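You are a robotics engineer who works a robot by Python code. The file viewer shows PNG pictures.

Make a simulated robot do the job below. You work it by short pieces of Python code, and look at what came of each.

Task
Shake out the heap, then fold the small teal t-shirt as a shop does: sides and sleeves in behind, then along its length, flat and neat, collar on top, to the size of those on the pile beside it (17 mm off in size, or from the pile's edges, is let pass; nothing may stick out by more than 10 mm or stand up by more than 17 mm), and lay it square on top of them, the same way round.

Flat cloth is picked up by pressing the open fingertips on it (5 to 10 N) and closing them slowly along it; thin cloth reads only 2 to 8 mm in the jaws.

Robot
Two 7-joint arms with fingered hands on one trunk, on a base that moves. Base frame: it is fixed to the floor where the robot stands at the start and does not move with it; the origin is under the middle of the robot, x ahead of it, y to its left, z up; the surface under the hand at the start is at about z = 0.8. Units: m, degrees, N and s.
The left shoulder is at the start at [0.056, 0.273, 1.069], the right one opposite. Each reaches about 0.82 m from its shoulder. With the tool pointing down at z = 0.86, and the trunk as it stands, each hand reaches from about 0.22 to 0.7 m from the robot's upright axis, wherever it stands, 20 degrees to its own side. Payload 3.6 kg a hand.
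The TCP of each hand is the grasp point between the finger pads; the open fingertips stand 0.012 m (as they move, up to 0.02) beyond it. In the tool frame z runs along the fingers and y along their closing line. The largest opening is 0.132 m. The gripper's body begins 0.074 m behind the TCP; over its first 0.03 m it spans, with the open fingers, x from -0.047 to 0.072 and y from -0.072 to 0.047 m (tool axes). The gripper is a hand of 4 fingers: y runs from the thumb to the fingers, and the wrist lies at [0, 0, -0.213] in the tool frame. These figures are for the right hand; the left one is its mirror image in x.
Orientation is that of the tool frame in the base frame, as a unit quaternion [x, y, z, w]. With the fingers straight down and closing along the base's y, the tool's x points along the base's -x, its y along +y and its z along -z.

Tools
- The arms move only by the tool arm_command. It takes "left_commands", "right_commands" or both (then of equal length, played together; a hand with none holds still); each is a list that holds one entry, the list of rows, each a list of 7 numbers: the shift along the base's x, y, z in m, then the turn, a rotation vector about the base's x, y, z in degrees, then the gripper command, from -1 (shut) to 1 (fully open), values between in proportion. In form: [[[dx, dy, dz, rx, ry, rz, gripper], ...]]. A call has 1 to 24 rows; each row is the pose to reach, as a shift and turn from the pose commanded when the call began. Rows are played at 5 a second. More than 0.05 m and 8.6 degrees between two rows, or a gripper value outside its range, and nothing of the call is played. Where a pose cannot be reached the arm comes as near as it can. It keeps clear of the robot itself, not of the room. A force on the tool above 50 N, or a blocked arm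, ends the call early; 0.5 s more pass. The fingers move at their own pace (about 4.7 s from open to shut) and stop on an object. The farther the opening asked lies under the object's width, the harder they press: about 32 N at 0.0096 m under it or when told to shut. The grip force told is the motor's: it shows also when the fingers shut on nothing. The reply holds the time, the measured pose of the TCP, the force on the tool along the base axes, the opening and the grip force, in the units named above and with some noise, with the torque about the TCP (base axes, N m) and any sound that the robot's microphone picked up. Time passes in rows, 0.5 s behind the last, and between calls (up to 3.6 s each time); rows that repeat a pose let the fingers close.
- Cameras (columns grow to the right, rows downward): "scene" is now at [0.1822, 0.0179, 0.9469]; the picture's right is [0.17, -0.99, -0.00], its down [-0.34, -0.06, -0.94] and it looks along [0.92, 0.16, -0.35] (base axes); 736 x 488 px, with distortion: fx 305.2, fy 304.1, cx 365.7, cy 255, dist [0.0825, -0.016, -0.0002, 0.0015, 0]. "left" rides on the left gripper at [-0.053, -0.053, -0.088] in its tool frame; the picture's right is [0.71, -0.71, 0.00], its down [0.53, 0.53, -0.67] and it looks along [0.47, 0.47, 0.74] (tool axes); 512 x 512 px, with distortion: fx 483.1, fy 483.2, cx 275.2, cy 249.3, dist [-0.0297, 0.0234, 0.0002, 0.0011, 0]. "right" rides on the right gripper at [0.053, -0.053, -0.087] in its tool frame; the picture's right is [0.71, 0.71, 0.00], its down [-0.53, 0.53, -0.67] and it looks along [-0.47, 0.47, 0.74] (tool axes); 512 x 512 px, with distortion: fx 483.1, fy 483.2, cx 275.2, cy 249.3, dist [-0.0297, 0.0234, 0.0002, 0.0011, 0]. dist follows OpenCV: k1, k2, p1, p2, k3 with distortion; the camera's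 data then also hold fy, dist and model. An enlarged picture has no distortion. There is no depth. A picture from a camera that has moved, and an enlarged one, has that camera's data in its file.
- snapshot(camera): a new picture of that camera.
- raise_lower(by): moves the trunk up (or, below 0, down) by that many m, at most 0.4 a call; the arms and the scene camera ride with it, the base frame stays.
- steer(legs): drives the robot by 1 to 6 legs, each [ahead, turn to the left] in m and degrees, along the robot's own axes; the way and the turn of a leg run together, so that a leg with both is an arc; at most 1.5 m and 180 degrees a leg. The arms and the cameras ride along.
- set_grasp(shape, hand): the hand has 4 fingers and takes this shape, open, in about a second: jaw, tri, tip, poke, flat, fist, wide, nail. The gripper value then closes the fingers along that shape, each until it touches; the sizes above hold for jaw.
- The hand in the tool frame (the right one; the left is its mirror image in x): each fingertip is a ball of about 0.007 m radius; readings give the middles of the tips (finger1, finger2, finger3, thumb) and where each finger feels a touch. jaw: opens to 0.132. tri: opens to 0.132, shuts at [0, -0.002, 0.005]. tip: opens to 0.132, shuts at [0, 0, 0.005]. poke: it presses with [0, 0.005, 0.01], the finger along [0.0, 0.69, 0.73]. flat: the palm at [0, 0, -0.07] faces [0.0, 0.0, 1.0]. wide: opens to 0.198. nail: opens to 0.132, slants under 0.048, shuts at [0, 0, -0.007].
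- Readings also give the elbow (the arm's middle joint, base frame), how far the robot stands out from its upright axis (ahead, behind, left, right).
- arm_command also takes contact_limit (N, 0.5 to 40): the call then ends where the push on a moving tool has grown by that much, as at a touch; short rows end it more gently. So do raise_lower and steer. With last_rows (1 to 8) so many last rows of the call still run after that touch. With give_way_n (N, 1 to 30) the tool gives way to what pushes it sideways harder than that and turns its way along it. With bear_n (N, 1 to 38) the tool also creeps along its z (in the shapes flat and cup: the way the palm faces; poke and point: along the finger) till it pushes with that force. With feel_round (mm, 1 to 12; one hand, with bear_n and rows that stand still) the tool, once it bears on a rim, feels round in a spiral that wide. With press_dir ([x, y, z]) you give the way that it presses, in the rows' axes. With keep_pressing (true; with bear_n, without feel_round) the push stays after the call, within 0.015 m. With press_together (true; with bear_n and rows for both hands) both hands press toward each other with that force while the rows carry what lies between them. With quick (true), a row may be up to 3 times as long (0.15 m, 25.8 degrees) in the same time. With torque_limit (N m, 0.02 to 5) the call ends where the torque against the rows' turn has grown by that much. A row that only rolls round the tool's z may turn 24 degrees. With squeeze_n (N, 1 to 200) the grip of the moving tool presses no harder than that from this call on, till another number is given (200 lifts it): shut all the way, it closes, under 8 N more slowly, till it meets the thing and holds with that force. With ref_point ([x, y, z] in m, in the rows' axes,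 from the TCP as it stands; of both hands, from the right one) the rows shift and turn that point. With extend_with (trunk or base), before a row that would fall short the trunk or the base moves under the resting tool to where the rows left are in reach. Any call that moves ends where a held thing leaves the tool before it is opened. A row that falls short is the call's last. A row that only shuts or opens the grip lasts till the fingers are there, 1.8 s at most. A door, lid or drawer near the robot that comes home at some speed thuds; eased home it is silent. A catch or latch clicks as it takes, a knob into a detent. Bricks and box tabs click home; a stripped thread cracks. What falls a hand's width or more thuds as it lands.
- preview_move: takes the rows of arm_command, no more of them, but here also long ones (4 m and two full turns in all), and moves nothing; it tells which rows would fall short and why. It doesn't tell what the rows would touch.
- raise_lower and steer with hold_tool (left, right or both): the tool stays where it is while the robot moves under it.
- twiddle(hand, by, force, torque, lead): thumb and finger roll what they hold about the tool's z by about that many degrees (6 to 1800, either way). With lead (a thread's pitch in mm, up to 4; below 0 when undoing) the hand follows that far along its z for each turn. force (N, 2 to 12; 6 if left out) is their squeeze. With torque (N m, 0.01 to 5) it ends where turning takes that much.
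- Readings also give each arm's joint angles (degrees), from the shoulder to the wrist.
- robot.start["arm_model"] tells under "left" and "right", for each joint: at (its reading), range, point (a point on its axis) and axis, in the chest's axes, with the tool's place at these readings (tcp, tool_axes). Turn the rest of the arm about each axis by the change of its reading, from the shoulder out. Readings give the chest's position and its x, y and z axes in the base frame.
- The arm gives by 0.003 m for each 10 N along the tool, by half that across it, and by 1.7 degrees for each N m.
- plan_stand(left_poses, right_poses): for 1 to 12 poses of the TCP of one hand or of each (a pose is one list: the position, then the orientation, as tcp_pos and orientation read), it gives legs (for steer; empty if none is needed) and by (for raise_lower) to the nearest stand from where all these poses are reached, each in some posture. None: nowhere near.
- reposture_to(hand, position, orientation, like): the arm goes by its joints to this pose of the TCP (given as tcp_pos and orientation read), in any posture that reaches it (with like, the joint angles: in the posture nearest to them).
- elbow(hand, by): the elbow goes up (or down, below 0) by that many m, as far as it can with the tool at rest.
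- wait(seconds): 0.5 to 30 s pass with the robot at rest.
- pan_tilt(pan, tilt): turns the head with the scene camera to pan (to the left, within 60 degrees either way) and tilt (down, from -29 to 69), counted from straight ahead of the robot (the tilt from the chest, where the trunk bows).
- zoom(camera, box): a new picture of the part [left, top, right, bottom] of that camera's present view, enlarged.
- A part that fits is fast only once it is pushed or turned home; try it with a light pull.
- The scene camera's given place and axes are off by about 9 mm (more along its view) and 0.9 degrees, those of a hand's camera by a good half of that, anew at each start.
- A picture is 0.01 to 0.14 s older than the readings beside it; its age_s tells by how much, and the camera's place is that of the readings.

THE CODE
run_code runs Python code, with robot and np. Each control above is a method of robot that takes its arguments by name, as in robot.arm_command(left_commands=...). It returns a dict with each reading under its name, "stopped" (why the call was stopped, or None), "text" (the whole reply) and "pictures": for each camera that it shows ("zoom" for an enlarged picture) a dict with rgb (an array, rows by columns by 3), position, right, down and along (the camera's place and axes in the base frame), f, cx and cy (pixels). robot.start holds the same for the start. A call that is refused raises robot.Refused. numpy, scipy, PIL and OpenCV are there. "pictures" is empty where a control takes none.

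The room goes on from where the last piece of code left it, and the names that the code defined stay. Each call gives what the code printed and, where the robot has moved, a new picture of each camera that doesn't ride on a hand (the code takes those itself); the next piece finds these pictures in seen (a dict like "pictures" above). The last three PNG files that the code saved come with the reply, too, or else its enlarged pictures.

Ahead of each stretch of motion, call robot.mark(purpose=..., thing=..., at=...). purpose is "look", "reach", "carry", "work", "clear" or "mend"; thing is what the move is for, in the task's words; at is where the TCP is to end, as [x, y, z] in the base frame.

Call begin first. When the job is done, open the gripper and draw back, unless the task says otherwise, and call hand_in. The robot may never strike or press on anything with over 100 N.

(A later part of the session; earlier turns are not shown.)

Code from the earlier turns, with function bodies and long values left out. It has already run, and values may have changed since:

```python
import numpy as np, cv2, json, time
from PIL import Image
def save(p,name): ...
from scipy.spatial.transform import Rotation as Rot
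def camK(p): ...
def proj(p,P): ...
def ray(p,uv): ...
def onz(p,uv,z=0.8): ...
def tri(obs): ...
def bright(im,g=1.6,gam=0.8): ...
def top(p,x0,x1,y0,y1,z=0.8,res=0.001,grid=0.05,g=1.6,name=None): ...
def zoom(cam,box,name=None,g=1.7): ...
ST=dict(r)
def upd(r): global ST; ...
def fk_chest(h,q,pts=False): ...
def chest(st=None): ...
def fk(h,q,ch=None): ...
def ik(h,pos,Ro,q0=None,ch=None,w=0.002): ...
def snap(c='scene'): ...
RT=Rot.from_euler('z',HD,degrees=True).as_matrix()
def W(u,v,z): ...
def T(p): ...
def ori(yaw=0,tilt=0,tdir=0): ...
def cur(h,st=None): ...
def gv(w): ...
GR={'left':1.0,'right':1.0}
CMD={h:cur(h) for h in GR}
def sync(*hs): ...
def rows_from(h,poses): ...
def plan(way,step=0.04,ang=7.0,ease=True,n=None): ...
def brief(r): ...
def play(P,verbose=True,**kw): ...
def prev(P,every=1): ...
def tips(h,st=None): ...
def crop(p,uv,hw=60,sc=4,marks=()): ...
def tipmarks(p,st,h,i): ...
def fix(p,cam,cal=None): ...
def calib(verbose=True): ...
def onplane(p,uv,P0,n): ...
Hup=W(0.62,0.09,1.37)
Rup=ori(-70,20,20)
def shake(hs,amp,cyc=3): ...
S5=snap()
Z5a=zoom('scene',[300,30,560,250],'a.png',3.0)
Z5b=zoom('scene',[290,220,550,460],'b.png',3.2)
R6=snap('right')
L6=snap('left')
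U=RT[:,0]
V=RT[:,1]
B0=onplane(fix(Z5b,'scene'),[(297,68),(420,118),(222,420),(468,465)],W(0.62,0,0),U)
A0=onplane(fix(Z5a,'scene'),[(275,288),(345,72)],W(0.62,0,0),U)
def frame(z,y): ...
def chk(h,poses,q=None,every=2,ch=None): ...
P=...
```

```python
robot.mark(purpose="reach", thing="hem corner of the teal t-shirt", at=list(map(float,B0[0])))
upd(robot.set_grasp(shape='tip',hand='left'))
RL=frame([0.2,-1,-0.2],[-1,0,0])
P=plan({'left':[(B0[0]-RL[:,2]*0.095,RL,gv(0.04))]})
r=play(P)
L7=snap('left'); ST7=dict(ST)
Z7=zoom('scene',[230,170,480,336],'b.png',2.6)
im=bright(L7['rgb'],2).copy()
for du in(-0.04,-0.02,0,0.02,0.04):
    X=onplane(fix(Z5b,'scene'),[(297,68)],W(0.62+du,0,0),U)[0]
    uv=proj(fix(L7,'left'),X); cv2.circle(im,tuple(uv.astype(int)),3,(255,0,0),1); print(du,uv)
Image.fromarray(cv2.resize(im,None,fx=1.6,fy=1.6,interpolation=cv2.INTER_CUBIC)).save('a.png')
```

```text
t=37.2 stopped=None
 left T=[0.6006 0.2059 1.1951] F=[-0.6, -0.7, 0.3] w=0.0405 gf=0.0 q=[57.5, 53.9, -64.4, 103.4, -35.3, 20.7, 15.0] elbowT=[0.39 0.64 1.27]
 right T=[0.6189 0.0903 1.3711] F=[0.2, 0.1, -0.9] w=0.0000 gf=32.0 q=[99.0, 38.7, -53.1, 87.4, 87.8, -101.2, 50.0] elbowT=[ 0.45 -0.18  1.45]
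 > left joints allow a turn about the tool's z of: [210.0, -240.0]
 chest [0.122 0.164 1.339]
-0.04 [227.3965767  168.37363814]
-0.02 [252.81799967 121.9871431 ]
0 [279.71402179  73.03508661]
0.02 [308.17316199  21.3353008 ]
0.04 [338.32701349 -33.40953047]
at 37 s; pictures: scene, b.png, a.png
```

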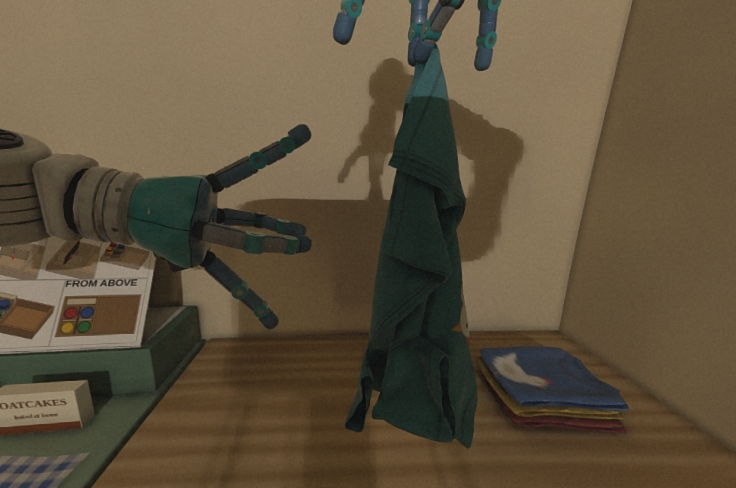

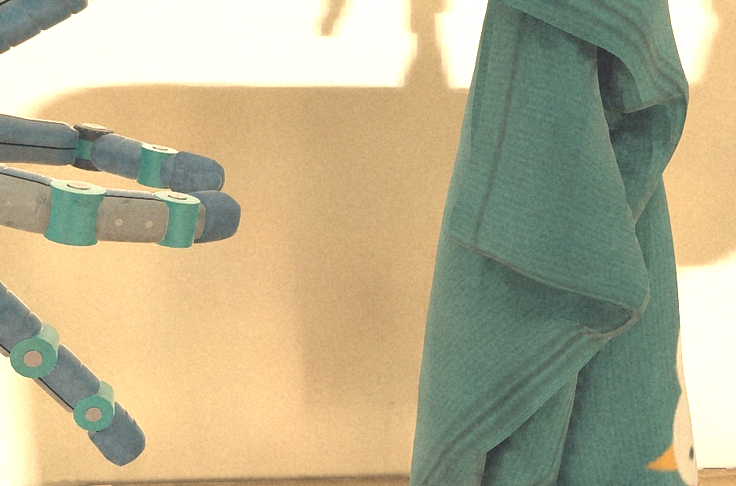

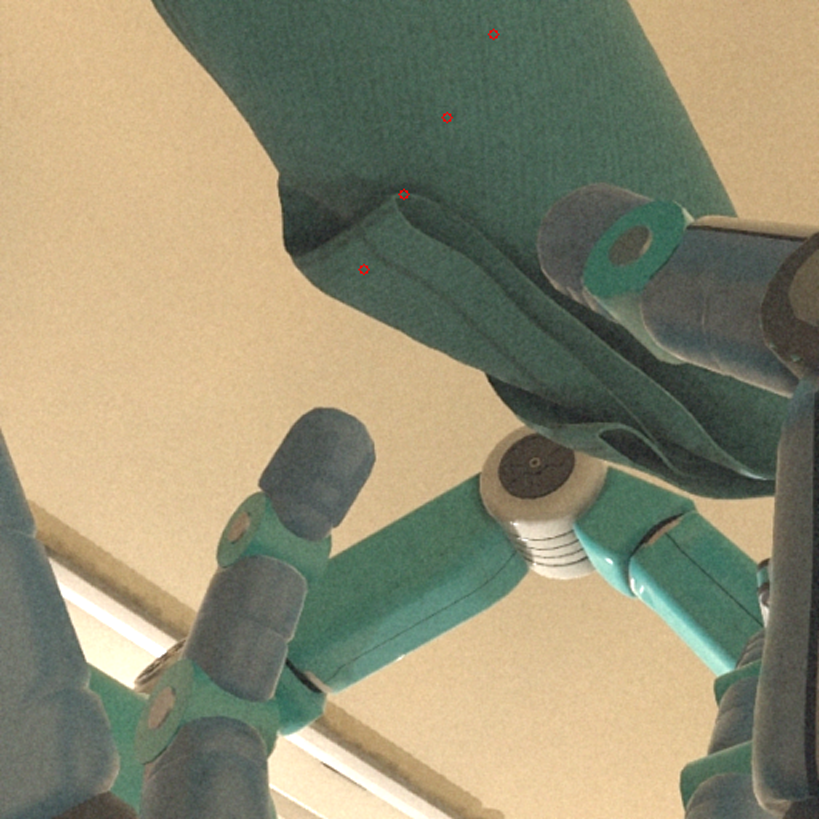

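```python
Z7=zoom('scene',[340,200,490,300],'b.png',2.6)
Z7l=zoom('left',[150,60,350,260],'a.png',2.6)
tp=tips('left'); print(proj(fix(Z7,'scene'),tp), proj(fix(L7,'left'),tp)*1.6)
```

```text
[[-318.59508474  597.65747206]
 [-170.81791506  223.28515067]
 [-163.28466757 -301.40951561]
 [-186.25639181  162.57296011]] [[-390.4911803  -182.03710268]
 [ 330.53190787  448.80202683]
 [ 784.18539049  665.91781389]
 [ 585.45357871  251.28012171]]
at 37 s; pictures: b.png, a.png
```

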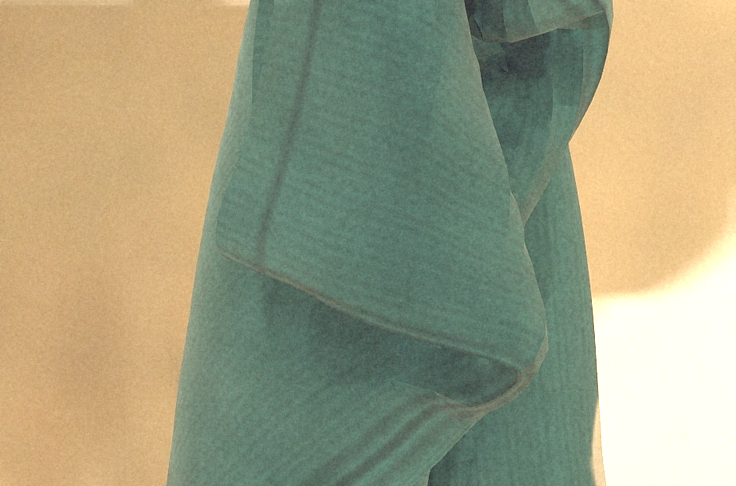

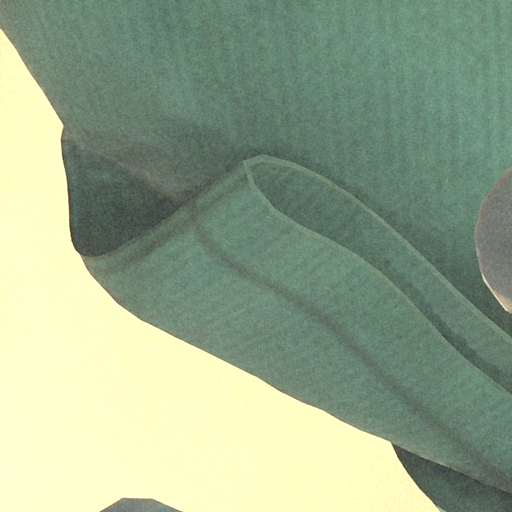

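```python
a,b=fix(Z7,'scene'),fix(Z7l,'left')
for n,u1,u2 in[('corner',(220,252),(246,161)),('band',(262,266),(197,222)),('fold',(535,372),(80,250))]:
    X,e=tri([(a,u1),(b,u2)]); print(n,T(X).round(4),np.round(e,4))
    if n=='corner': Bc=X
    if n=='band': Bb=X
# hem edges above the corner, on the plane v = corner's
print(T(onplane(b,[(275,210),(350,250),(450,350),(340,190),(410,240),(500,325)],Bc,V)).round(3))
```

```text
corner [0.5984 0.1178 1.1798] [0.0015 0.0015]
band [0.5842 0.1113 1.1808] [0.001 0.001]
fold [0.5511 0.0656 1.1705] [0.0003 0.0003]
[[0.596 0.118 1.187]
 [0.599 0.118 1.199]
 [0.599 0.118 1.223]
 [0.605 0.118 1.192]
 [0.607 0.118 1.205]
 [0.608 0.118 1.226]]
at 37 s; pictures: none, as the robot has not moved
```

```python
RL=frame([-0.35,-0.93,-0.15],[-1,0,0])
GB=W(0.589,0.112,1.191)
robot.mark(purpose="reach", thing="hem corner of the teal t-shirt", at=list(map(float,GB)))
P=plan({'left':[(GB+W(0.022,0.04,0.003),RL,gv(0.028)),(GB,RL,gv(0.028))]},step=0.015,ang=7)
r=play(P)
L8=snap('left'); Image.fromarray(bright(L8['rgb'],2.4)).save('a.png')
zoom('scene',[320,190,500,310],'b.png',2.6);
```

```text
t=39.4 stopped=None
 left T=[0.5875 0.1117 1.1922] F=[-0.3, -0.5, -0.3] w=0.0279 gf=0.0 q=[65.9, 27.0, -61.9, 66.4, -28.7, 62.1, 4.8] elbowT=[0.45 0.5  1.25]
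 right T=[0.6189 0.0903 1.3711] F=[0.0, 0.2, -0.6] w=0.0000 gf=32.0 q=[99.0, 38.7, -53.1, 87.4, 87.8, -101.2, 50.0] elbowT=[ 0.45 -0.18  1.45]
 > left joints allow a turn about the tool's z of: [190.0, -210.0]
 chest [0.122 0.164 1.339]
at 41 s; pictures: scene, a.png, b.png
```

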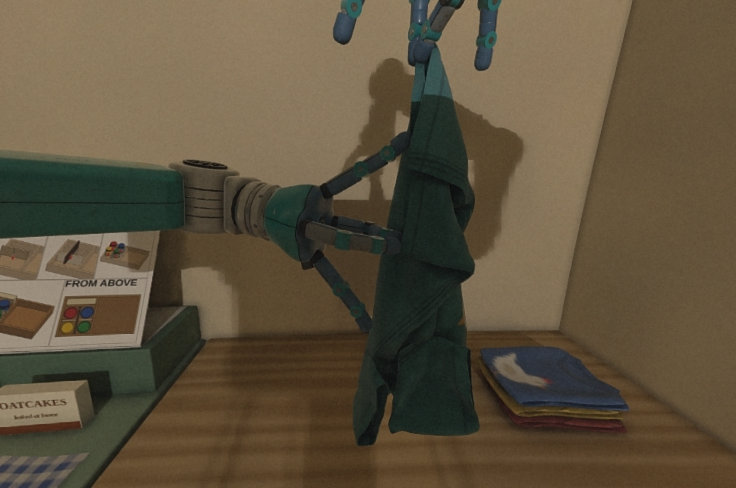

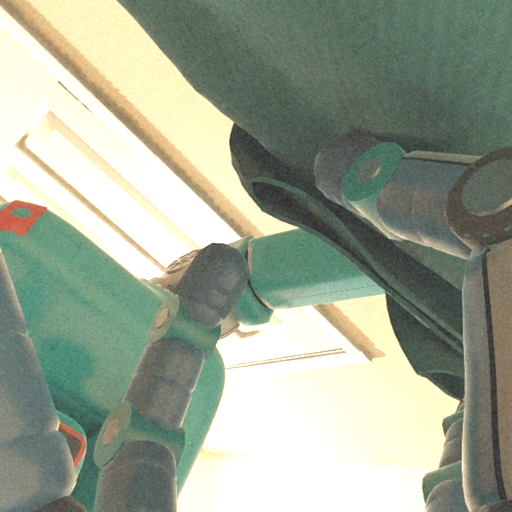

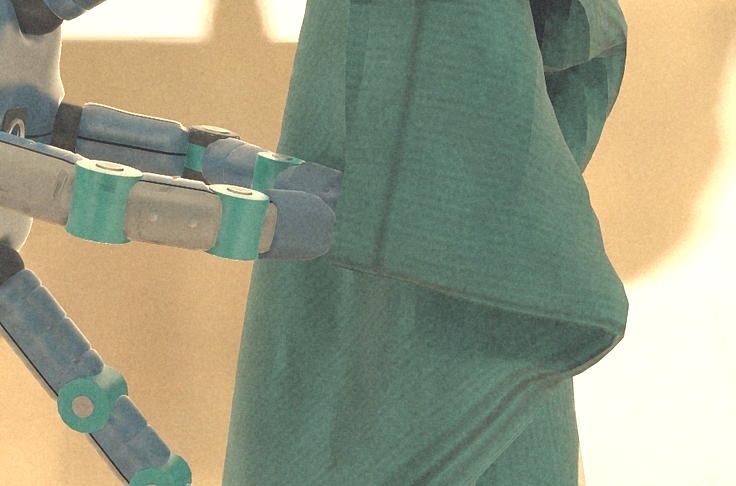

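```python
Z8=zoom('scene',[350,205,450,272],'b.png',2.8); Z8l=zoom('left',[200,110,400,310],'a.png',3.0)
tp=tips('left'); print(T(tp)); print(proj(fix(Z8,'scene'),tp), proj(fix(Z8l,'left'),tp))
```

```text
[[0.59003602 0.13228944 1.10093534]
 [0.56571919 0.11499046 1.19307722]
 [0.58926949 0.10196536 1.28465053]
 [0.60521609 0.09910598 1.19092124]]
[[ 143.1052092   889.3751552 ]
 [ 313.34748911  310.88551343]
 [ 414.98322867 -440.03815188]
 [ 377.72124877  263.50543184]] [[-1058.89431217  -543.41415573]
 [   48.33277546   421.54216023]
 [  721.25707828   766.66860174]
 [  370.09872402   171.08688828]]
at 41 s; pictures: b.png, a.png
```

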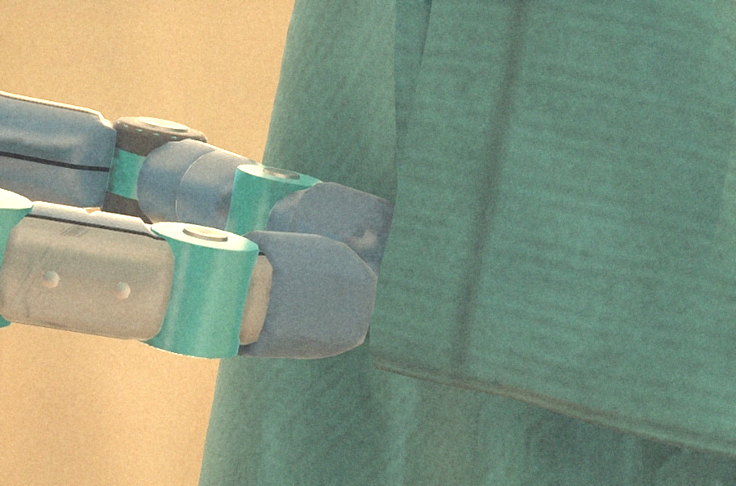

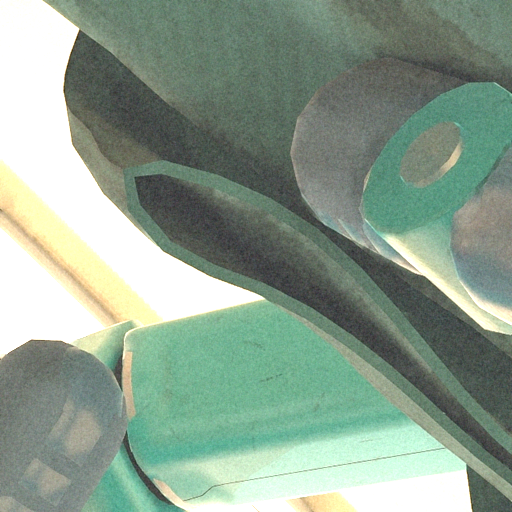

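```python
X,e=tri([(fix(Z8,'scene'),(372,367)),(fix(Z8l,'left'),(126,170))]); print(T(X),e)
X2,e=tri([(fix(Z8,'scene'),(458,382)),(fix(Z8l,'left'),(85,130))]); print(T(X2),e)
GB2=X+W(-0.002,-0.011,0.009); print(T(GB2))
assert np.linalg.norm(GB2-GB)<0.03
P=plan({'left':[(GB2,RL,gv(0.028))]},step=0.008)
P['left']+=[(GB2,RL,-1.0)]*3
r=play(P); print(r['left_fingertips'])
zoom('scene',[350,205,450,272],'b.png',2.8); zoom('left',[170,110,370,310],'a.png',3.0);
```

```text
[0.58717608 0.10271978 1.17921358] [0.0010016408257908138, 0.0010016408257905694]
[0.57740879 0.09298422 1.17815605] [0.002462188643795364, 0.0024621886437952776]
[0.58517608 0.09171978 1.18821358]
t=44.6 stopped=None
 left T=[0.5844 0.0919 1.1898] F=[-0.6, -0.5, -0.2] w=0.0000 gf=32.1 q=[66.5, 24.5, -62.4, 65.4, -29.2, 60.5, 5.0] elbowT=[0.45 0.49 1.25]
 right T=[0.619  0.0903 1.3711] F=[0.0, -0.1, -0.4] w=0.0000 gf=32.3 q=[99.0, 38.7, -53.1, 87.4, 87.8, -101.2, 50.0] elbowT=[ 0.45 -0.18  1.45]
 > left joints allow a turn about the tool's z of: [190.0, -210.0]
 chest [0.122 0.164 1.339]
[[-0.0872, 0.0001, -0.0023], [-0.0002, 0.0042, 0.0095], [0.0871, 0.0002, -0.0017], [0.0, -0.001, 0.0055]]
at 45 s; pictures: scene, b.png, a.png
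```

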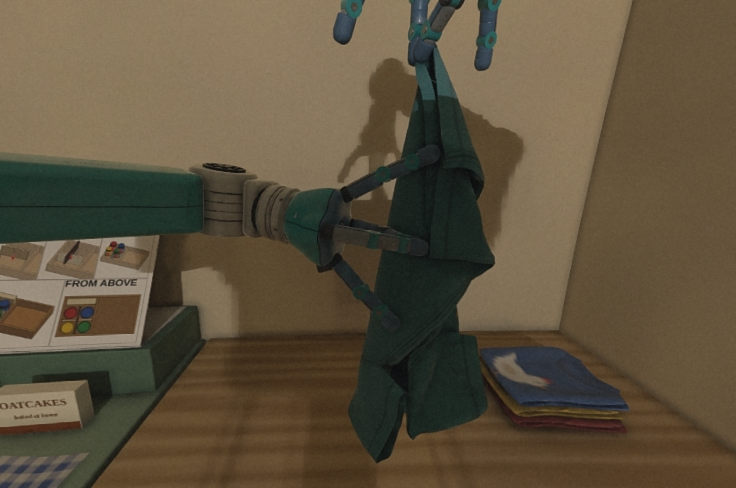

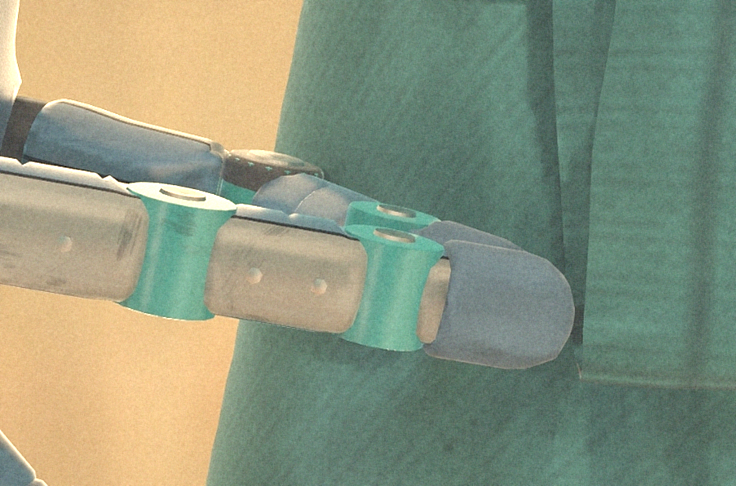

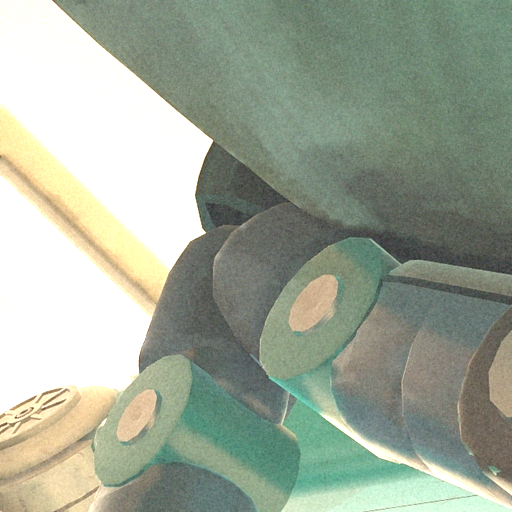

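```python
robot.mark(purpose="mend", thing="teal t-shirt: steady it on the table so the hem corner hangs free", at=list(map(float,W(0.57,0.10,1.12))))
RL2=frame([0.1,-1,-0.35],[-1,0,0])
P=plan({'left':[(W(0.59,0.20,1.18),RL,gv(0.04)),(W(0.58,0.27,1.12),RL2,gv(0.04)),(W(0.57,0.27,1.05),RL2,gv(0.04)),(W(0.56,0.25,0.99),RL2,gv(0.04))],
        'right':[(W(0.63,0.09,1.37),Rup,-1),(W(0.76,0.10,1.28),Rup,-1),(W(0.75,0.10,1.19),Rup,-1),(W(0.57,0.10,1.12),Rup,-1)]},step=0.03)
print(len(P['left'])); prev(P)
r=play(P)
upd(robot.pan_tilt(pan=-5,tilt=35))
S9=snap(); L9=snap('left')
Image.fromarray(bright(L9['rgb'],2.4)).save('a.png')
Z9=zoom('scene',[200,80,600,400],'b.png',2.4)
```

```text
20
every row is in reach
left fingertips at the last pose, as now bent (base frame): [[0.518, 0.348, 0.911], [0.52, 0.311, 0.988], [0.526, 0.292, 1.072], [0.524, 0.316, 0.99]]
right fingertips at the last pose, as now bent (base frame): [[0.518, 0.24, 1.118], [0.556, 0.175, 1.114], [0.587, 0.107, 1.118], [0.55, 0.172, 1.116]]
t=49.6 stopped=None
 left T=[0.5583 0.25   0.9918] F=[-0.1, -0.5, 0.2] w=0.0401 gf=0.1 q=[37.3, 45.0, -62.8, 86.4, -40.2, 35.6, -6.8] elbowT=[0.34 0.63 1.17]
 right T=[0.5682 0.1    1.1211] F=[0.2, 0.1, -0.4] w=0.0000 gf=31.8 q=[74.4, 37.2, -68.0, 111.0, 64.4, -85.1, 67.3] elbowT=[ 0.46 -0.21  1.31]
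 > left joints allow a turn about the tool's z of: [180.0, -250.0]
 > right joints allow a turn about the tool's z of: [130.0, -250.0]
 chest [0.122 0.164 1.339]
at 53 s; pictures: scene, a.png, b.png
```

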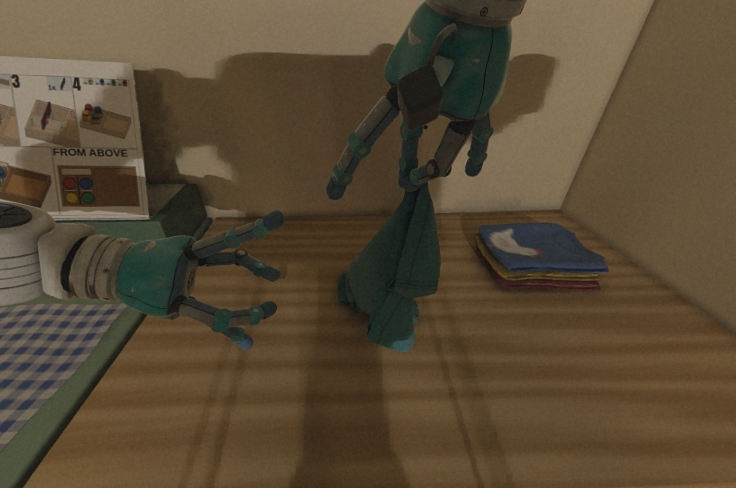

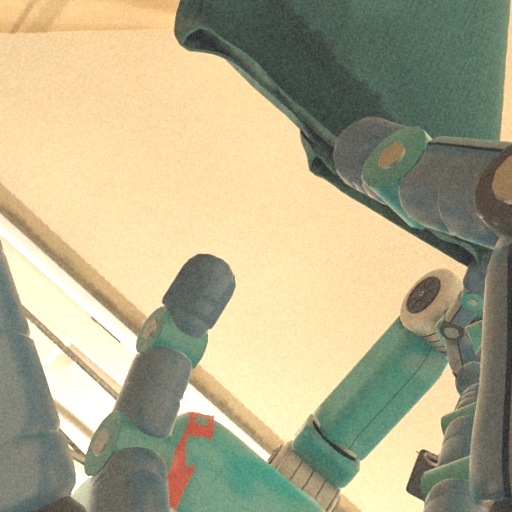

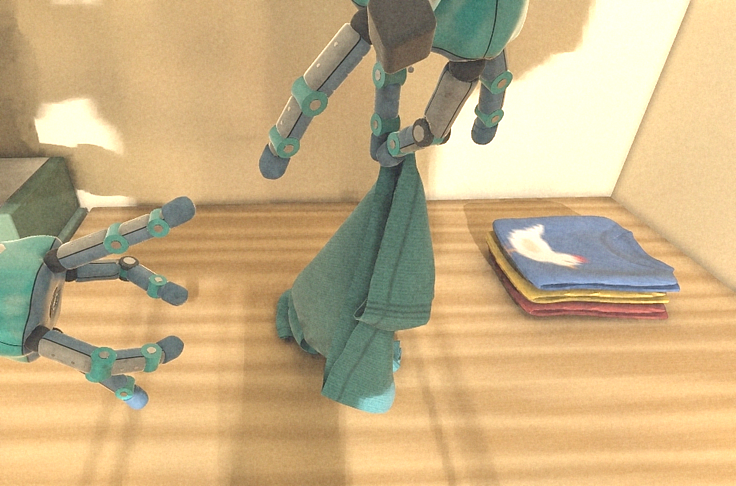

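```python
Z9=zoom('scene',[335,285,440,355],'b.png',2.4); Z9l=zoom('left',[150,0,330,180],'a.png',2.8)
```

```text
at 53 s; pictures: b.png, a.png
```

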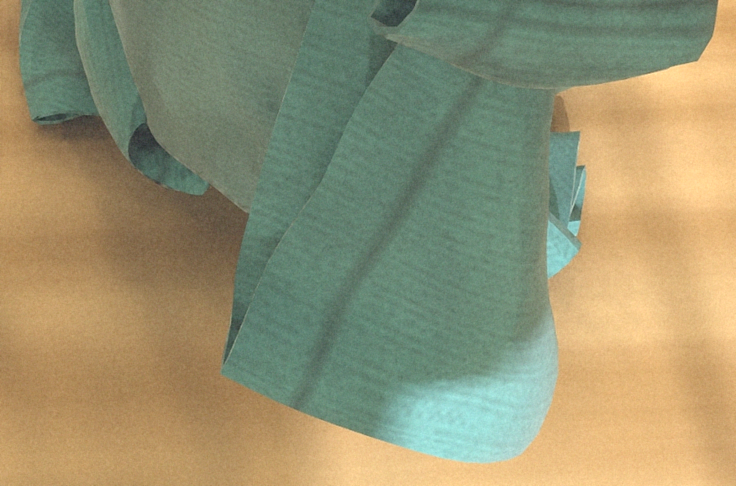

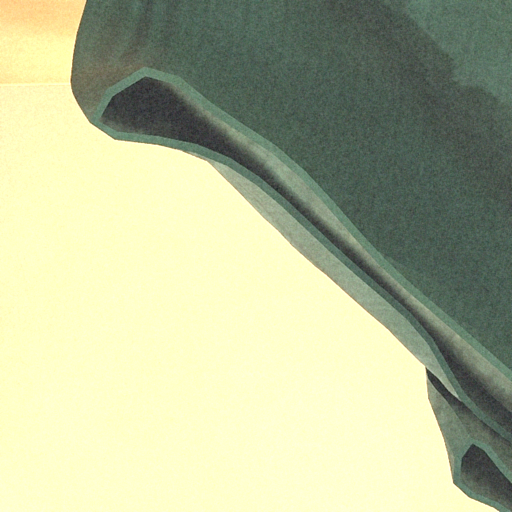

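```python
a,b=fix(Z9,'scene'),fix(Z9l,'left')
X,e=tri([(a,(222,372)),(b,(92,122))]); print(T(X),e, T(b['position']))
X2,e=tri([(a,(490,463)),(b,(72,80))]); print(T(X2),e)
X3,e=tri([(a,(372,15)),(b,(455,482))]); print('A',T(X3),e)
print(T(onplane(b,[(150,72),(205,153),(230,125)],X,V)))
```

```text
[0.5434019  0.13849057 0.9210495 ] [0.0015628267842672018, 0.0015628267842670014] [0.60271653 0.35195195 0.97079227]
[0.53341665 0.09078098 0.90324782] [0.0027937110674341324, 0.002793711067434233]
A [0.54195713 0.11603968 1.00243638] [0.002721823342075278, 0.002721823342075186]
[[0.55382017 0.13849057 0.92169732]
 [0.55180413 0.13849057 0.93514468]
 [0.55742047 0.13849057 0.93515301]]
at 53 s; pictures: none, as the robot has not moved
```

```python
RL=frame([-0.08,-1,-0.2],[-0.94,0,-0.34])
PB=W(0.547,0.123,0.927); GB=PB-RL[:,2]*0.005
robot.mark(purpose="reach", thing="hem corner of the teal t-shirt", at=list(map(float,GB)))
P=plan({'left':[(GB-RL[:,2]*0.05,RL,gv(0.036)),(GB,RL,gv(0.036))]},step=0.02)
P['left']+=[(GB,RL,-1.0)]*3
r=play(P); print(r['left_fingertips'])
zoom('scene',[300,270,450,370],'b.png',2.4); zoom('left',[150,90,370,310],'a.png',3.0);
```

```text
t=57.8 stopped=None
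 left T=[0.5454 0.1279 0.9296] F=[-0.3, -0.5, -0.1] w=0.0000 gf=32.1 q=[37.6, 15.9, -57.8, 52.8, -42.0, 53.0, -40.1] elbowT=[0.35 0.49 1.11]
 right T=[0.5683 0.0999 1.1212] F=[0.1, -0.1, -0.4] w=0.0000 gf=32.1 q=[74.5, 37.2, -68.0, 110.9, 64.5, -85.1, 67.2] elbowT=[ 0.46 -0.21  1.31]
 > left joints allow a turn about the tool's z of: [140.0, -250.0]
 chest [0.122 0.164 1.339]
[[-0.082, -0.0001, 0.0013], [0.0007, 0.0069, 0.0099], [0.0861, -0.0008, -0.001], [-0.0001, -0.0015, 0.0054]]
at 58 s; pictures: scene, b.png, a.png
```

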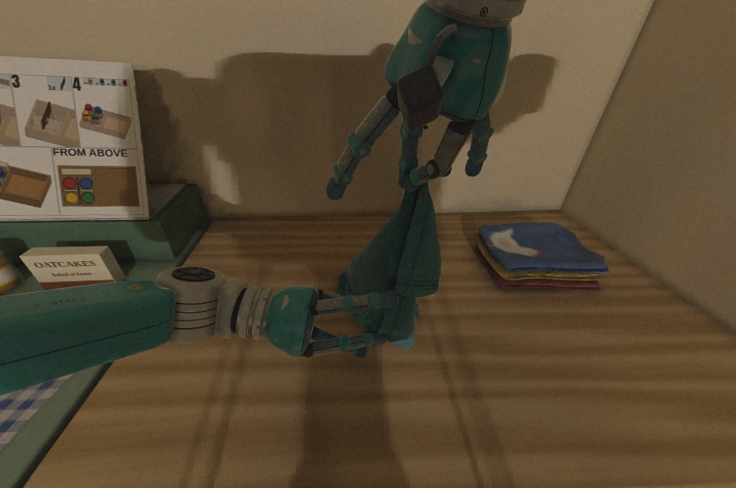

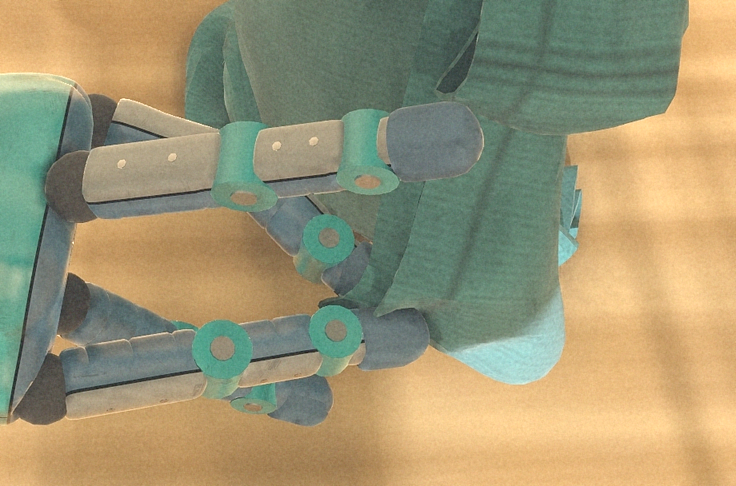

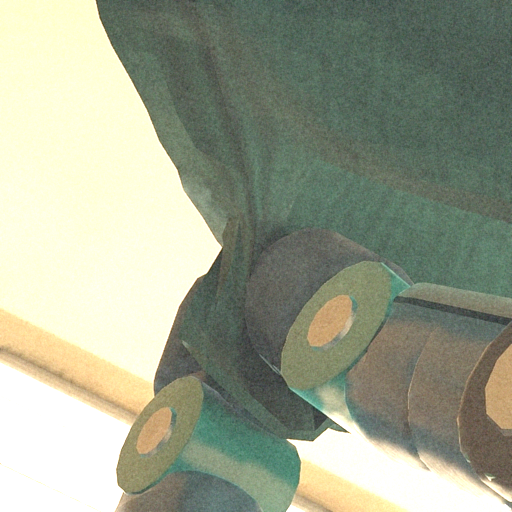

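```python
robot.mark(purpose="work", thing="teal t-shirt: open it out by its hem corner", at=list(map(float,W(0.54,0.22,1.23))))
RLa=frame([0,-1,-0.35],[-1,0,-0.2]); RLb=frame([0.15,-0.8,-0.6],[-1,0,0]); RLc=frame([0.25,-0.6,-0.75],[-1,0,0])
P=plan({'left':[(W(0.545,0.20,0.99),RLa,-1),(W(0.545,0.245,1.07),RLa,-1),(W(0.545,0.255,1.16),RLb,-1)],
        'right':[(W(0.565,0.09,1.125),Rup,-1),(W(0.56,0.08,1.13),Rup,-1),(W(0.55,0.07,1.14),Rup,-1)]},step=0.03)
prev(P)
r=play(P)
S10=snap(); Image.fromarray(bright(S10['rgb'],2.2)).save('a.png')
```

```text
every row is in reach
left fingertips at the last pose, as now bent (base frame): [[0.501, 0.367, 1.097], [0.502, 0.314, 1.155], [0.513, 0.273, 1.229], [0.509, 0.32, 1.159]]
right fingertips at the last pose, as now bent (base frame): [[0.502, 0.207, 1.138], [0.54, 0.143, 1.134], [0.571, 0.074, 1.138], [0.534, 0.14, 1.136]]
t=61.1 stopped=None
 left T=[0.5435 0.255  1.1618] F=[-0.4, -1.2, -0.5] w=0.0000 gf=32.1 q=[82.6, 66.9, -92.5, 118.3, -59.5, 18.8, 45.8] elbowT=[0.38 0.66 1.39]
 right T=[0.5481 0.0701 1.1412] F=[-0.1, 0.7, 0.1] w=0.0000 gf=31.5 q=[73.9, 43.4, -65.5, 118.9, 67.2, -87.1, 68.7] elbowT=[ 0.45 -0.24  1.32]
 > left joints allow a turn about the tool's z of: [230.0, -240.0]
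 > right joints allow a turn about the tool's z of: [120.0, -250.0]
 chest [0.122 0.164 1.339]
at 62 s; pictures: scene, a.png
```

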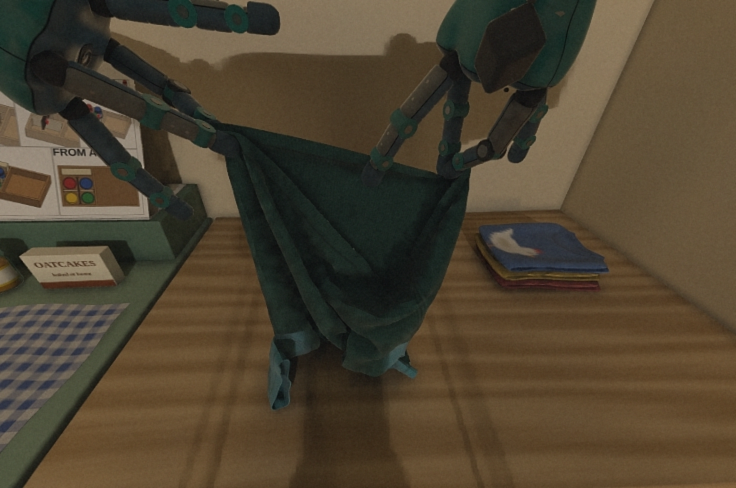

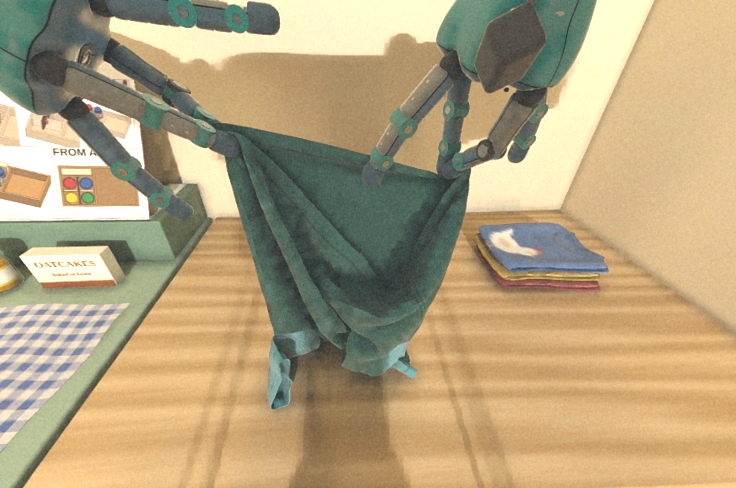

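```python
robot.mark(purpose="reach", thing="second hem corner of the teal t-shirt", at=list(map(float,W(0.54,0.16,0.96))))
pL,RLn=CMD['left']; pR,RRn=CMD['right']
P={'left':[(pL,RLn,-1)]*2,'right':[(pR,RRn,gv(0.04))]*2}
r=play(P,verbose=False)
RRa=ori(0,35,90); RRb=frame([0.0,1,-0.45],[-0.8,0,0.6])
P=plan({'left':[(W(0.545,0.25,1.19),RLb,-1),(W(0.54,0.22,1.24),RLc,-1),(W(0.54,0.20,1.26),RLc,-1)],
        'right':[(W(0.545,0.03,1.15),ori(-55,20,50),gv(0.04)),(W(0.54,0.0,1.08),RRa,gv(0.04)),(W(0.54,0.02,1.0),RRb,gv(0.04))]},step=0.035,ang=8)
print(len(P['left'])); prev(P); chk('right',P['right'],every=4)
r=play(P)
S11=snap(); Image.fromarray(bright(S11['rgb'],2.2)).save('a.png')
R11=snap('right'); Image.fromarray(bright(R11['rgb'],2.2)).save('b.png')
```

```text
18
every row is in reach
left fingertips at the last pose, as now bent (base frame): [[0.502, 0.325, 1.211], [0.505, 0.26, 1.252], [0.517, 0.203, 1.314], [0.511, 0.265, 1.258]]
right fingertips at the last pose, as now bent (base frame): [[0.483, 0.042, 0.933], [0.508, 0.097, 1.013], [0.582, 0.12, 1.078], [0.554, 0.09, 0.985]]
[0.55 0.06 1.14] [ 73.  46. -65. 119.  69. -84.  63.] 0.0 0.0 [ 0.44 -0.26  1.32]
[0.54 0.02 1.13] [ 62.  59. -59. 120.  80. -67.  19.] 0.0 0.0 [ 0.39 -0.33  1.31]
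[0.54 0.   1.09] [ 50.  60. -55. 112.  93. -61. -32.] 0.0 0.0 [ 0.36 -0.35  1.27]
[0.54 0.01 1.05] [ 36.  57. -48. 107.  99. -51. -76.] 0.0 0.0 [ 0.32 -0.35  1.21]
[0.54 0.02 1.01] [  24.   44.  -37.   92.  111.  -57. -130.] 0.0 0.0 [ 0.29 -0.31  1.14]
[0.54 0.02 1.  ] [  23.   43.  -36.   89.  113.  -59. -137.] 0.0 0.0 [ 0.29 -0.31  1.13]
t=69.2 stopped=None
 left T=[0.5389 0.1999 1.2622] F=[-0.3, -0.1, -0.5] w=0.0000 gf=32.4 q=[120.7, 57.2, -108.5, 120.5, -73.7, 23.5, 85.8] elbowT=[0.38 0.57 1.54]
 right T=[0.5391 0.0204 1.0011] F=[0.3, 0.1, -0.1] w=0.0412 gf=0.0 q=[25.2, 45.7, -40.9, 90.1, 117.4, -55.0, -138.1] elbowT=[ 0.29 -0.32  1.15]
 > left joints allow a turn about the tool's z of: [260.0, -210.0]
 > right joints allow a turn about the tool's z of: [340.0, -40.0]
 chest [0.122 0.164 1.339]
at 69 s; pictures: scene, a.png, b.png
```

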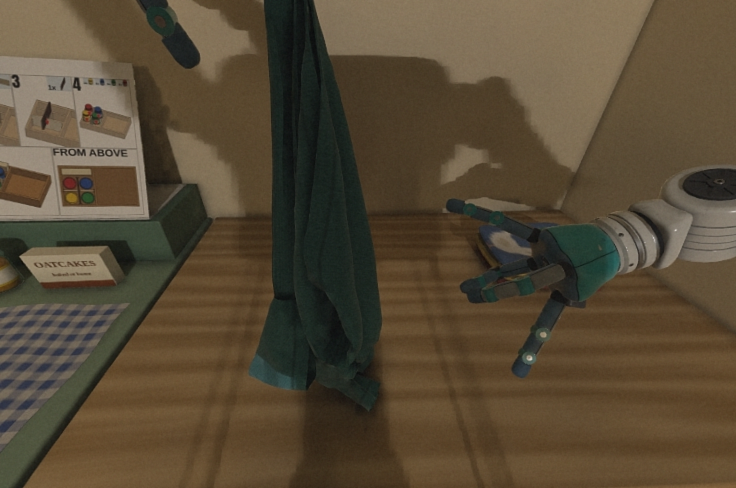

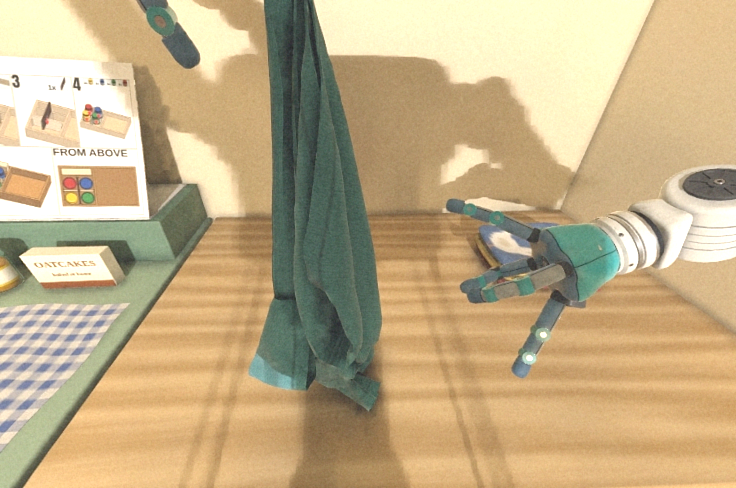

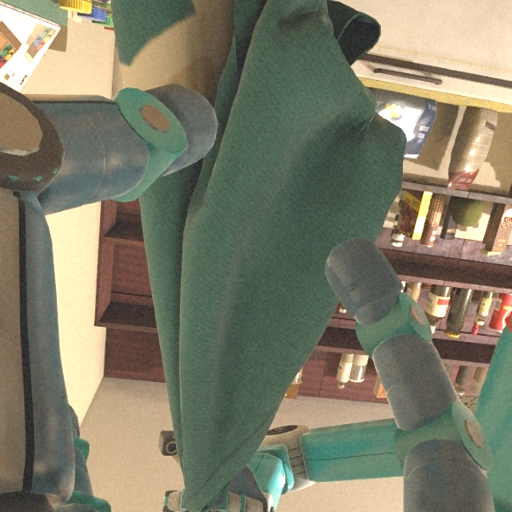

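```python
Z11=zoom('scene',[230,250,470,420],'a.png',3.2); Z11r=zoom('right',[220,0,440,220],'b.png',2.4)
Z11c=zoom('scene',[290,315,400,390],'c.png',3.5)
```

```text
at 69 s; pictures: a.png, b.png, c.png
```

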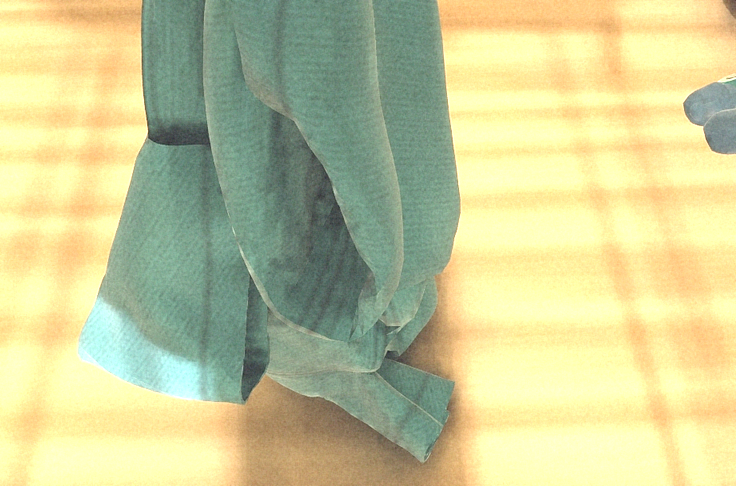

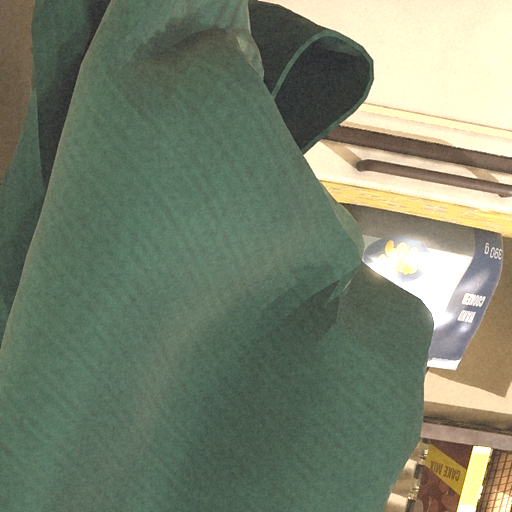

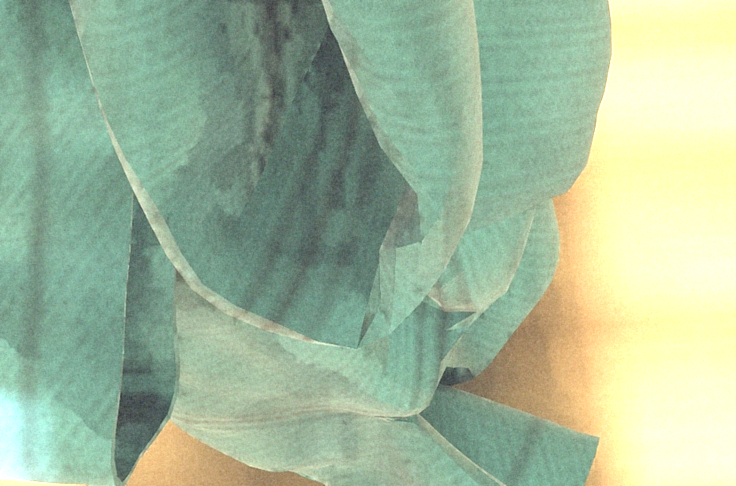

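```python
a,b=fix(Z11c,'scene'),fix(Z11r,'right'); a2=fix(Z11,'scene')
print(T(b['position']))
for n,u1,u2 in[('A',(360,347),(362,260)),('A2',(360,347),(432,318)),('kink',(417,190),(345,285)),('kink2',(570,190),(245,42)),('k3',(417,190),(362,260))]:
    X,e=tri([(a,u1),(b,u2)]); print(n,T(X).round(4),np.round(e,4))
X,e=tri([(a2,(245,82)),(b,(432,318))]); print('wig',T(X).round(4),np.round(e,4))
X,e=tri([(a2,(245,402)),(b,(372,70))]); print('sleeve',T(X).round(4),np.round(e,4))
# epipolar line of A in right zoom
im=bright(Z11r['rgb'],2.4).copy()
for uv0,col in(((360,347),(255,0,0)),((417,190),(0,0,255)),((195,290),(255,255,0))):
  for u in np.arange(0.46,0.60,0.01):
    X=onplane(a,[uv0],W(u,0,0),U)[0]; uv=proj(b,X); cv2.circle(im,tuple(uv.astype(int)),2,col,1); cv2.putText(im,'%.2f'%u,tuple(uv.astype(int)+3),0,0.3,col,1)
Image.fromarray(cv2.resize(im,None,fx=1.6,fy=1.6,interpolation=cv2.INTER_CUBIC)).save('a.png')
```

```text
[ 0.553238   -0.07975626  0.97718626]
A [0.4755 0.1669 0.9703] [0.0051 0.0051]
A2 [0.4613 0.1656 0.9824] [0.0005 0.0005]
kink [0.4868 0.1563 0.98  ] [0.0017 0.0017]
kink2 [0.5195 0.1294 0.9417] [0.0004 0.0004]
k3 [0.4868 0.1556 0.9761] [0.0043 0.0043]
wig [0.482  0.1868 1.0162] [0.0424 0.0424]
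sleeve [0.4764 0.2036 0.9297] [0.0003 0.0003]
at 69 s; pictures: a.png
```

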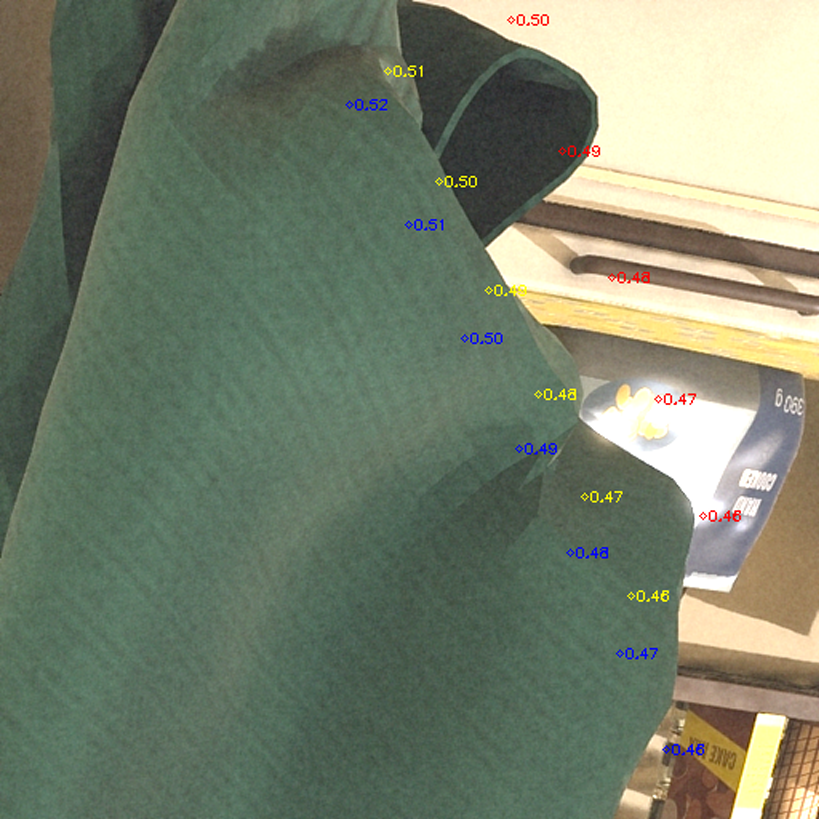

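```python
Rz=lambda a: Rot.from_euler('z',a,degrees=True).as_matrix()
RLd=Rz(40)@RLc
for zz in(-0.2,-0.45):
    RRc=frame([0.6,0.8,zz],[-0.8,0.6,0.15])
    P=plan({'left':[(W(0.56,0.21,1.33),Rz(15)@RLc,-1),(W(0.64,0.22,1.37),RLd,-1)],
        'right':[(W(0.53,0.04,1.06),frame([0.3,1,-0.45],[-0.8,0.3,0.4]),gv(0.05)),(W(0.52,0.08,1.12),RRc,gv(0.05))]},step=0.025,ang=6)
    print(len(P['left'])); prev(P); chk('right',P['right'],every=2)
chk('left',P['left'],every=4)
```

```text
9
every row is in reach
left fingertips at the last pose, as now bent (base frame): [[0.564, 0.34, 1.321], [0.607, 0.293, 1.362], [0.653, 0.256, 1.424], [0.609, 0.3, 1.368]]
right fingertips at the last pose, as now bent (base frame): [[0.478, 0.129, 1.03], [0.484, 0.164, 1.124], [0.521, 0.147, 1.217], [0.529, 0.137, 1.117]]
[0.54 0.02 1.01] [  25.   47.  -41.   93.  116.  -52. -136.] 0.0 0.0 [ 0.29 -0.32  1.15]
[0.53 0.04 1.05] [  22.   52.  -41.  108.  105.  -38. -123.] 0.0 0.0 [ 0.27 -0.34  1.16]
[0.53 0.05 1.08] [  18.   51.  -38.  118.   84.  -30. -106.] 0.0 0.0 [ 0.25 -0.34  1.15]
[0.52 0.07 1.1 ] [  9.  41. -31. 125.  60. -32. -95.] 0.0 0.0 [ 0.22 -0.31  1.1 ]
[0.52 0.08 1.12] [  4.  33. -28. 129.  45. -34. -93.] 0.0 0.0 [ 0.19 -0.28  1.07]
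[0.52 0.08 1.12] [  4.  33. -28. 129.  45. -34. -93.] 0.0 0.0 [ 0.19 -0.28  1.07]
9
every row is in reach
left fingertips at the last pose, as now bent (base frame): [[0.564, 0.34, 1.321], [0.607, 0.293, 1.362], [0.653, 0.256, 1.424], [0.609, 0.3, 1.368]]
right fingertips at the last pose, as now bent (base frame): [[0.469, 0.111, 1.038], [0.484, 0.165, 1.123], [0.53, 0.166, 1.212], [0.529, 0.136, 1.116]]
[0.54 0.02 1.01] [  25.   47.  -41.   93.  116.  -52. -136.] 0.0 0.0 [ 0.29 -0.32  1.15]
[0.53 0.04 1.05] [  22.   52.  -41.  108.  105.  -38. -123.] 0.0 0.0 [ 0.27 -0.34  1.16]
[0.53 0.05 1.08] [  19.   51.  -37.  119.   80.  -34. -101.] 0.0 0.0 [ 0.26 -0.34  1.15]
[0.52 0.07 1.1 ] [ 15.  43. -32. 128.  54. -43. -84.] 0.0 0.0 [ 0.24 -0.31  1.12]
[0.52 0.08 1.12] [ 14.  37. -31. 133.  39. -51. -78.] 0.0 0.0 [ 0.24 -0.29  1.1 ]
[0.52 0.08 1.12] [ 14.  37. -31. 133.  39. -51. -78.] 0.0 0.0 [ 0.24 -0.29  1.1 ]
[0.54 0.2  1.27] [ 122.   57. -109.  120.  -74.   24.   89.] 0.0 0.0 [0.38 0.57 1.55]
[0.58 0.21 1.34] [ 134.   56. -112.  114.  -74.   31.  108.] 0.0 0.0 [0.35 0.55 1.59]
[0.64 0.22 1.37] [ 138.   48. -116.  102.  -73.   38.  122.] 0.0 0.0 [0.35 0.51 1.61]
[0.64 0.22 1.37] [ 138.   48. -116.  102.  -73.   38.  122.] 0.0 0.0 [0.35 0.51 1.61]
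at 69 s; pictures: scene
```

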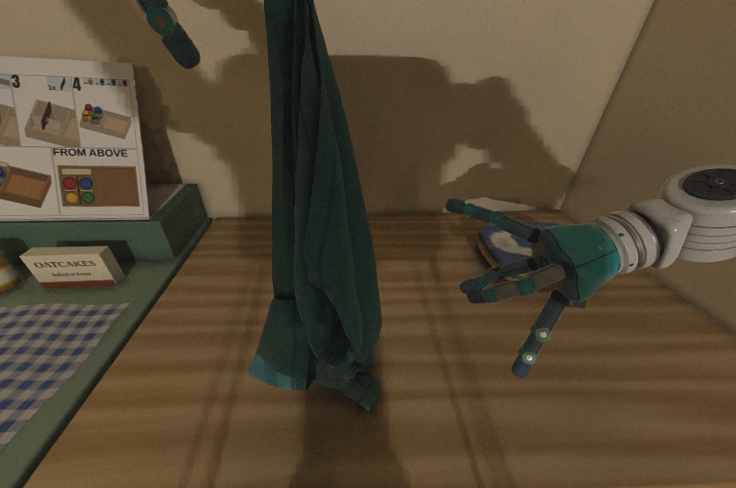

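```python
robot.mark(purpose="reach", thing="second hem corner of the teal t-shirt", at=list(map(float,W(0.59,0.17,1.09))))
RRc=frame([0.55,0.83,-0.4],[-0.83,0.55,0.1])
P=plan({'left':[(W(0.56,0.21,1.33),Rz(15)@RLc,-1),(W(0.64,0.22,1.37),RLd,-1)],
        'right':[(W(0.53,0.035,1.06),frame([0.3,1,-0.45],[-0.8,0.3,0.4]),gv(0.05)),(W(0.52,0.07,1.12),RRc,gv(0.05))]},step=0.018,ang=5)
r=play(P)
S12=snap(); Z12=zoom('scene',[230,130,500,400],'a.png',2.6)
R12=snap('right'); Image.fromarray(bright(R12['rgb'],2.2)).save('b.png')
```

```text
t=71.9 stopped=None
 left T=[0.6385 0.2204 1.3718] F=[-0.4, 0.0, -0.4] w=0.0000 gf=32.4 q=[138.5, 48.5, -115.7, 102.1, -72.8, 38.8, 122.2] elbowT=[0.35 0.51 1.61]
 right T=[0.5194 0.0701 1.1214] F=[0.5, -0.3, -0.2] w=0.0502 gf=0.0 q=[18.5, 48.7, -37.7, 132.5, 42.3, -37.9, -74.6] elbowT=[ 0.26 -0.33  1.14]
 > left joints allow a turn about the tool's z of: [290.0, -90.0]
 > right joints allow a turn about the tool's z of: [210.0, -230.0]
 chest [0.122 0.164 1.34 ]
at 74 s; pictures: scene, a.png, b.png
```

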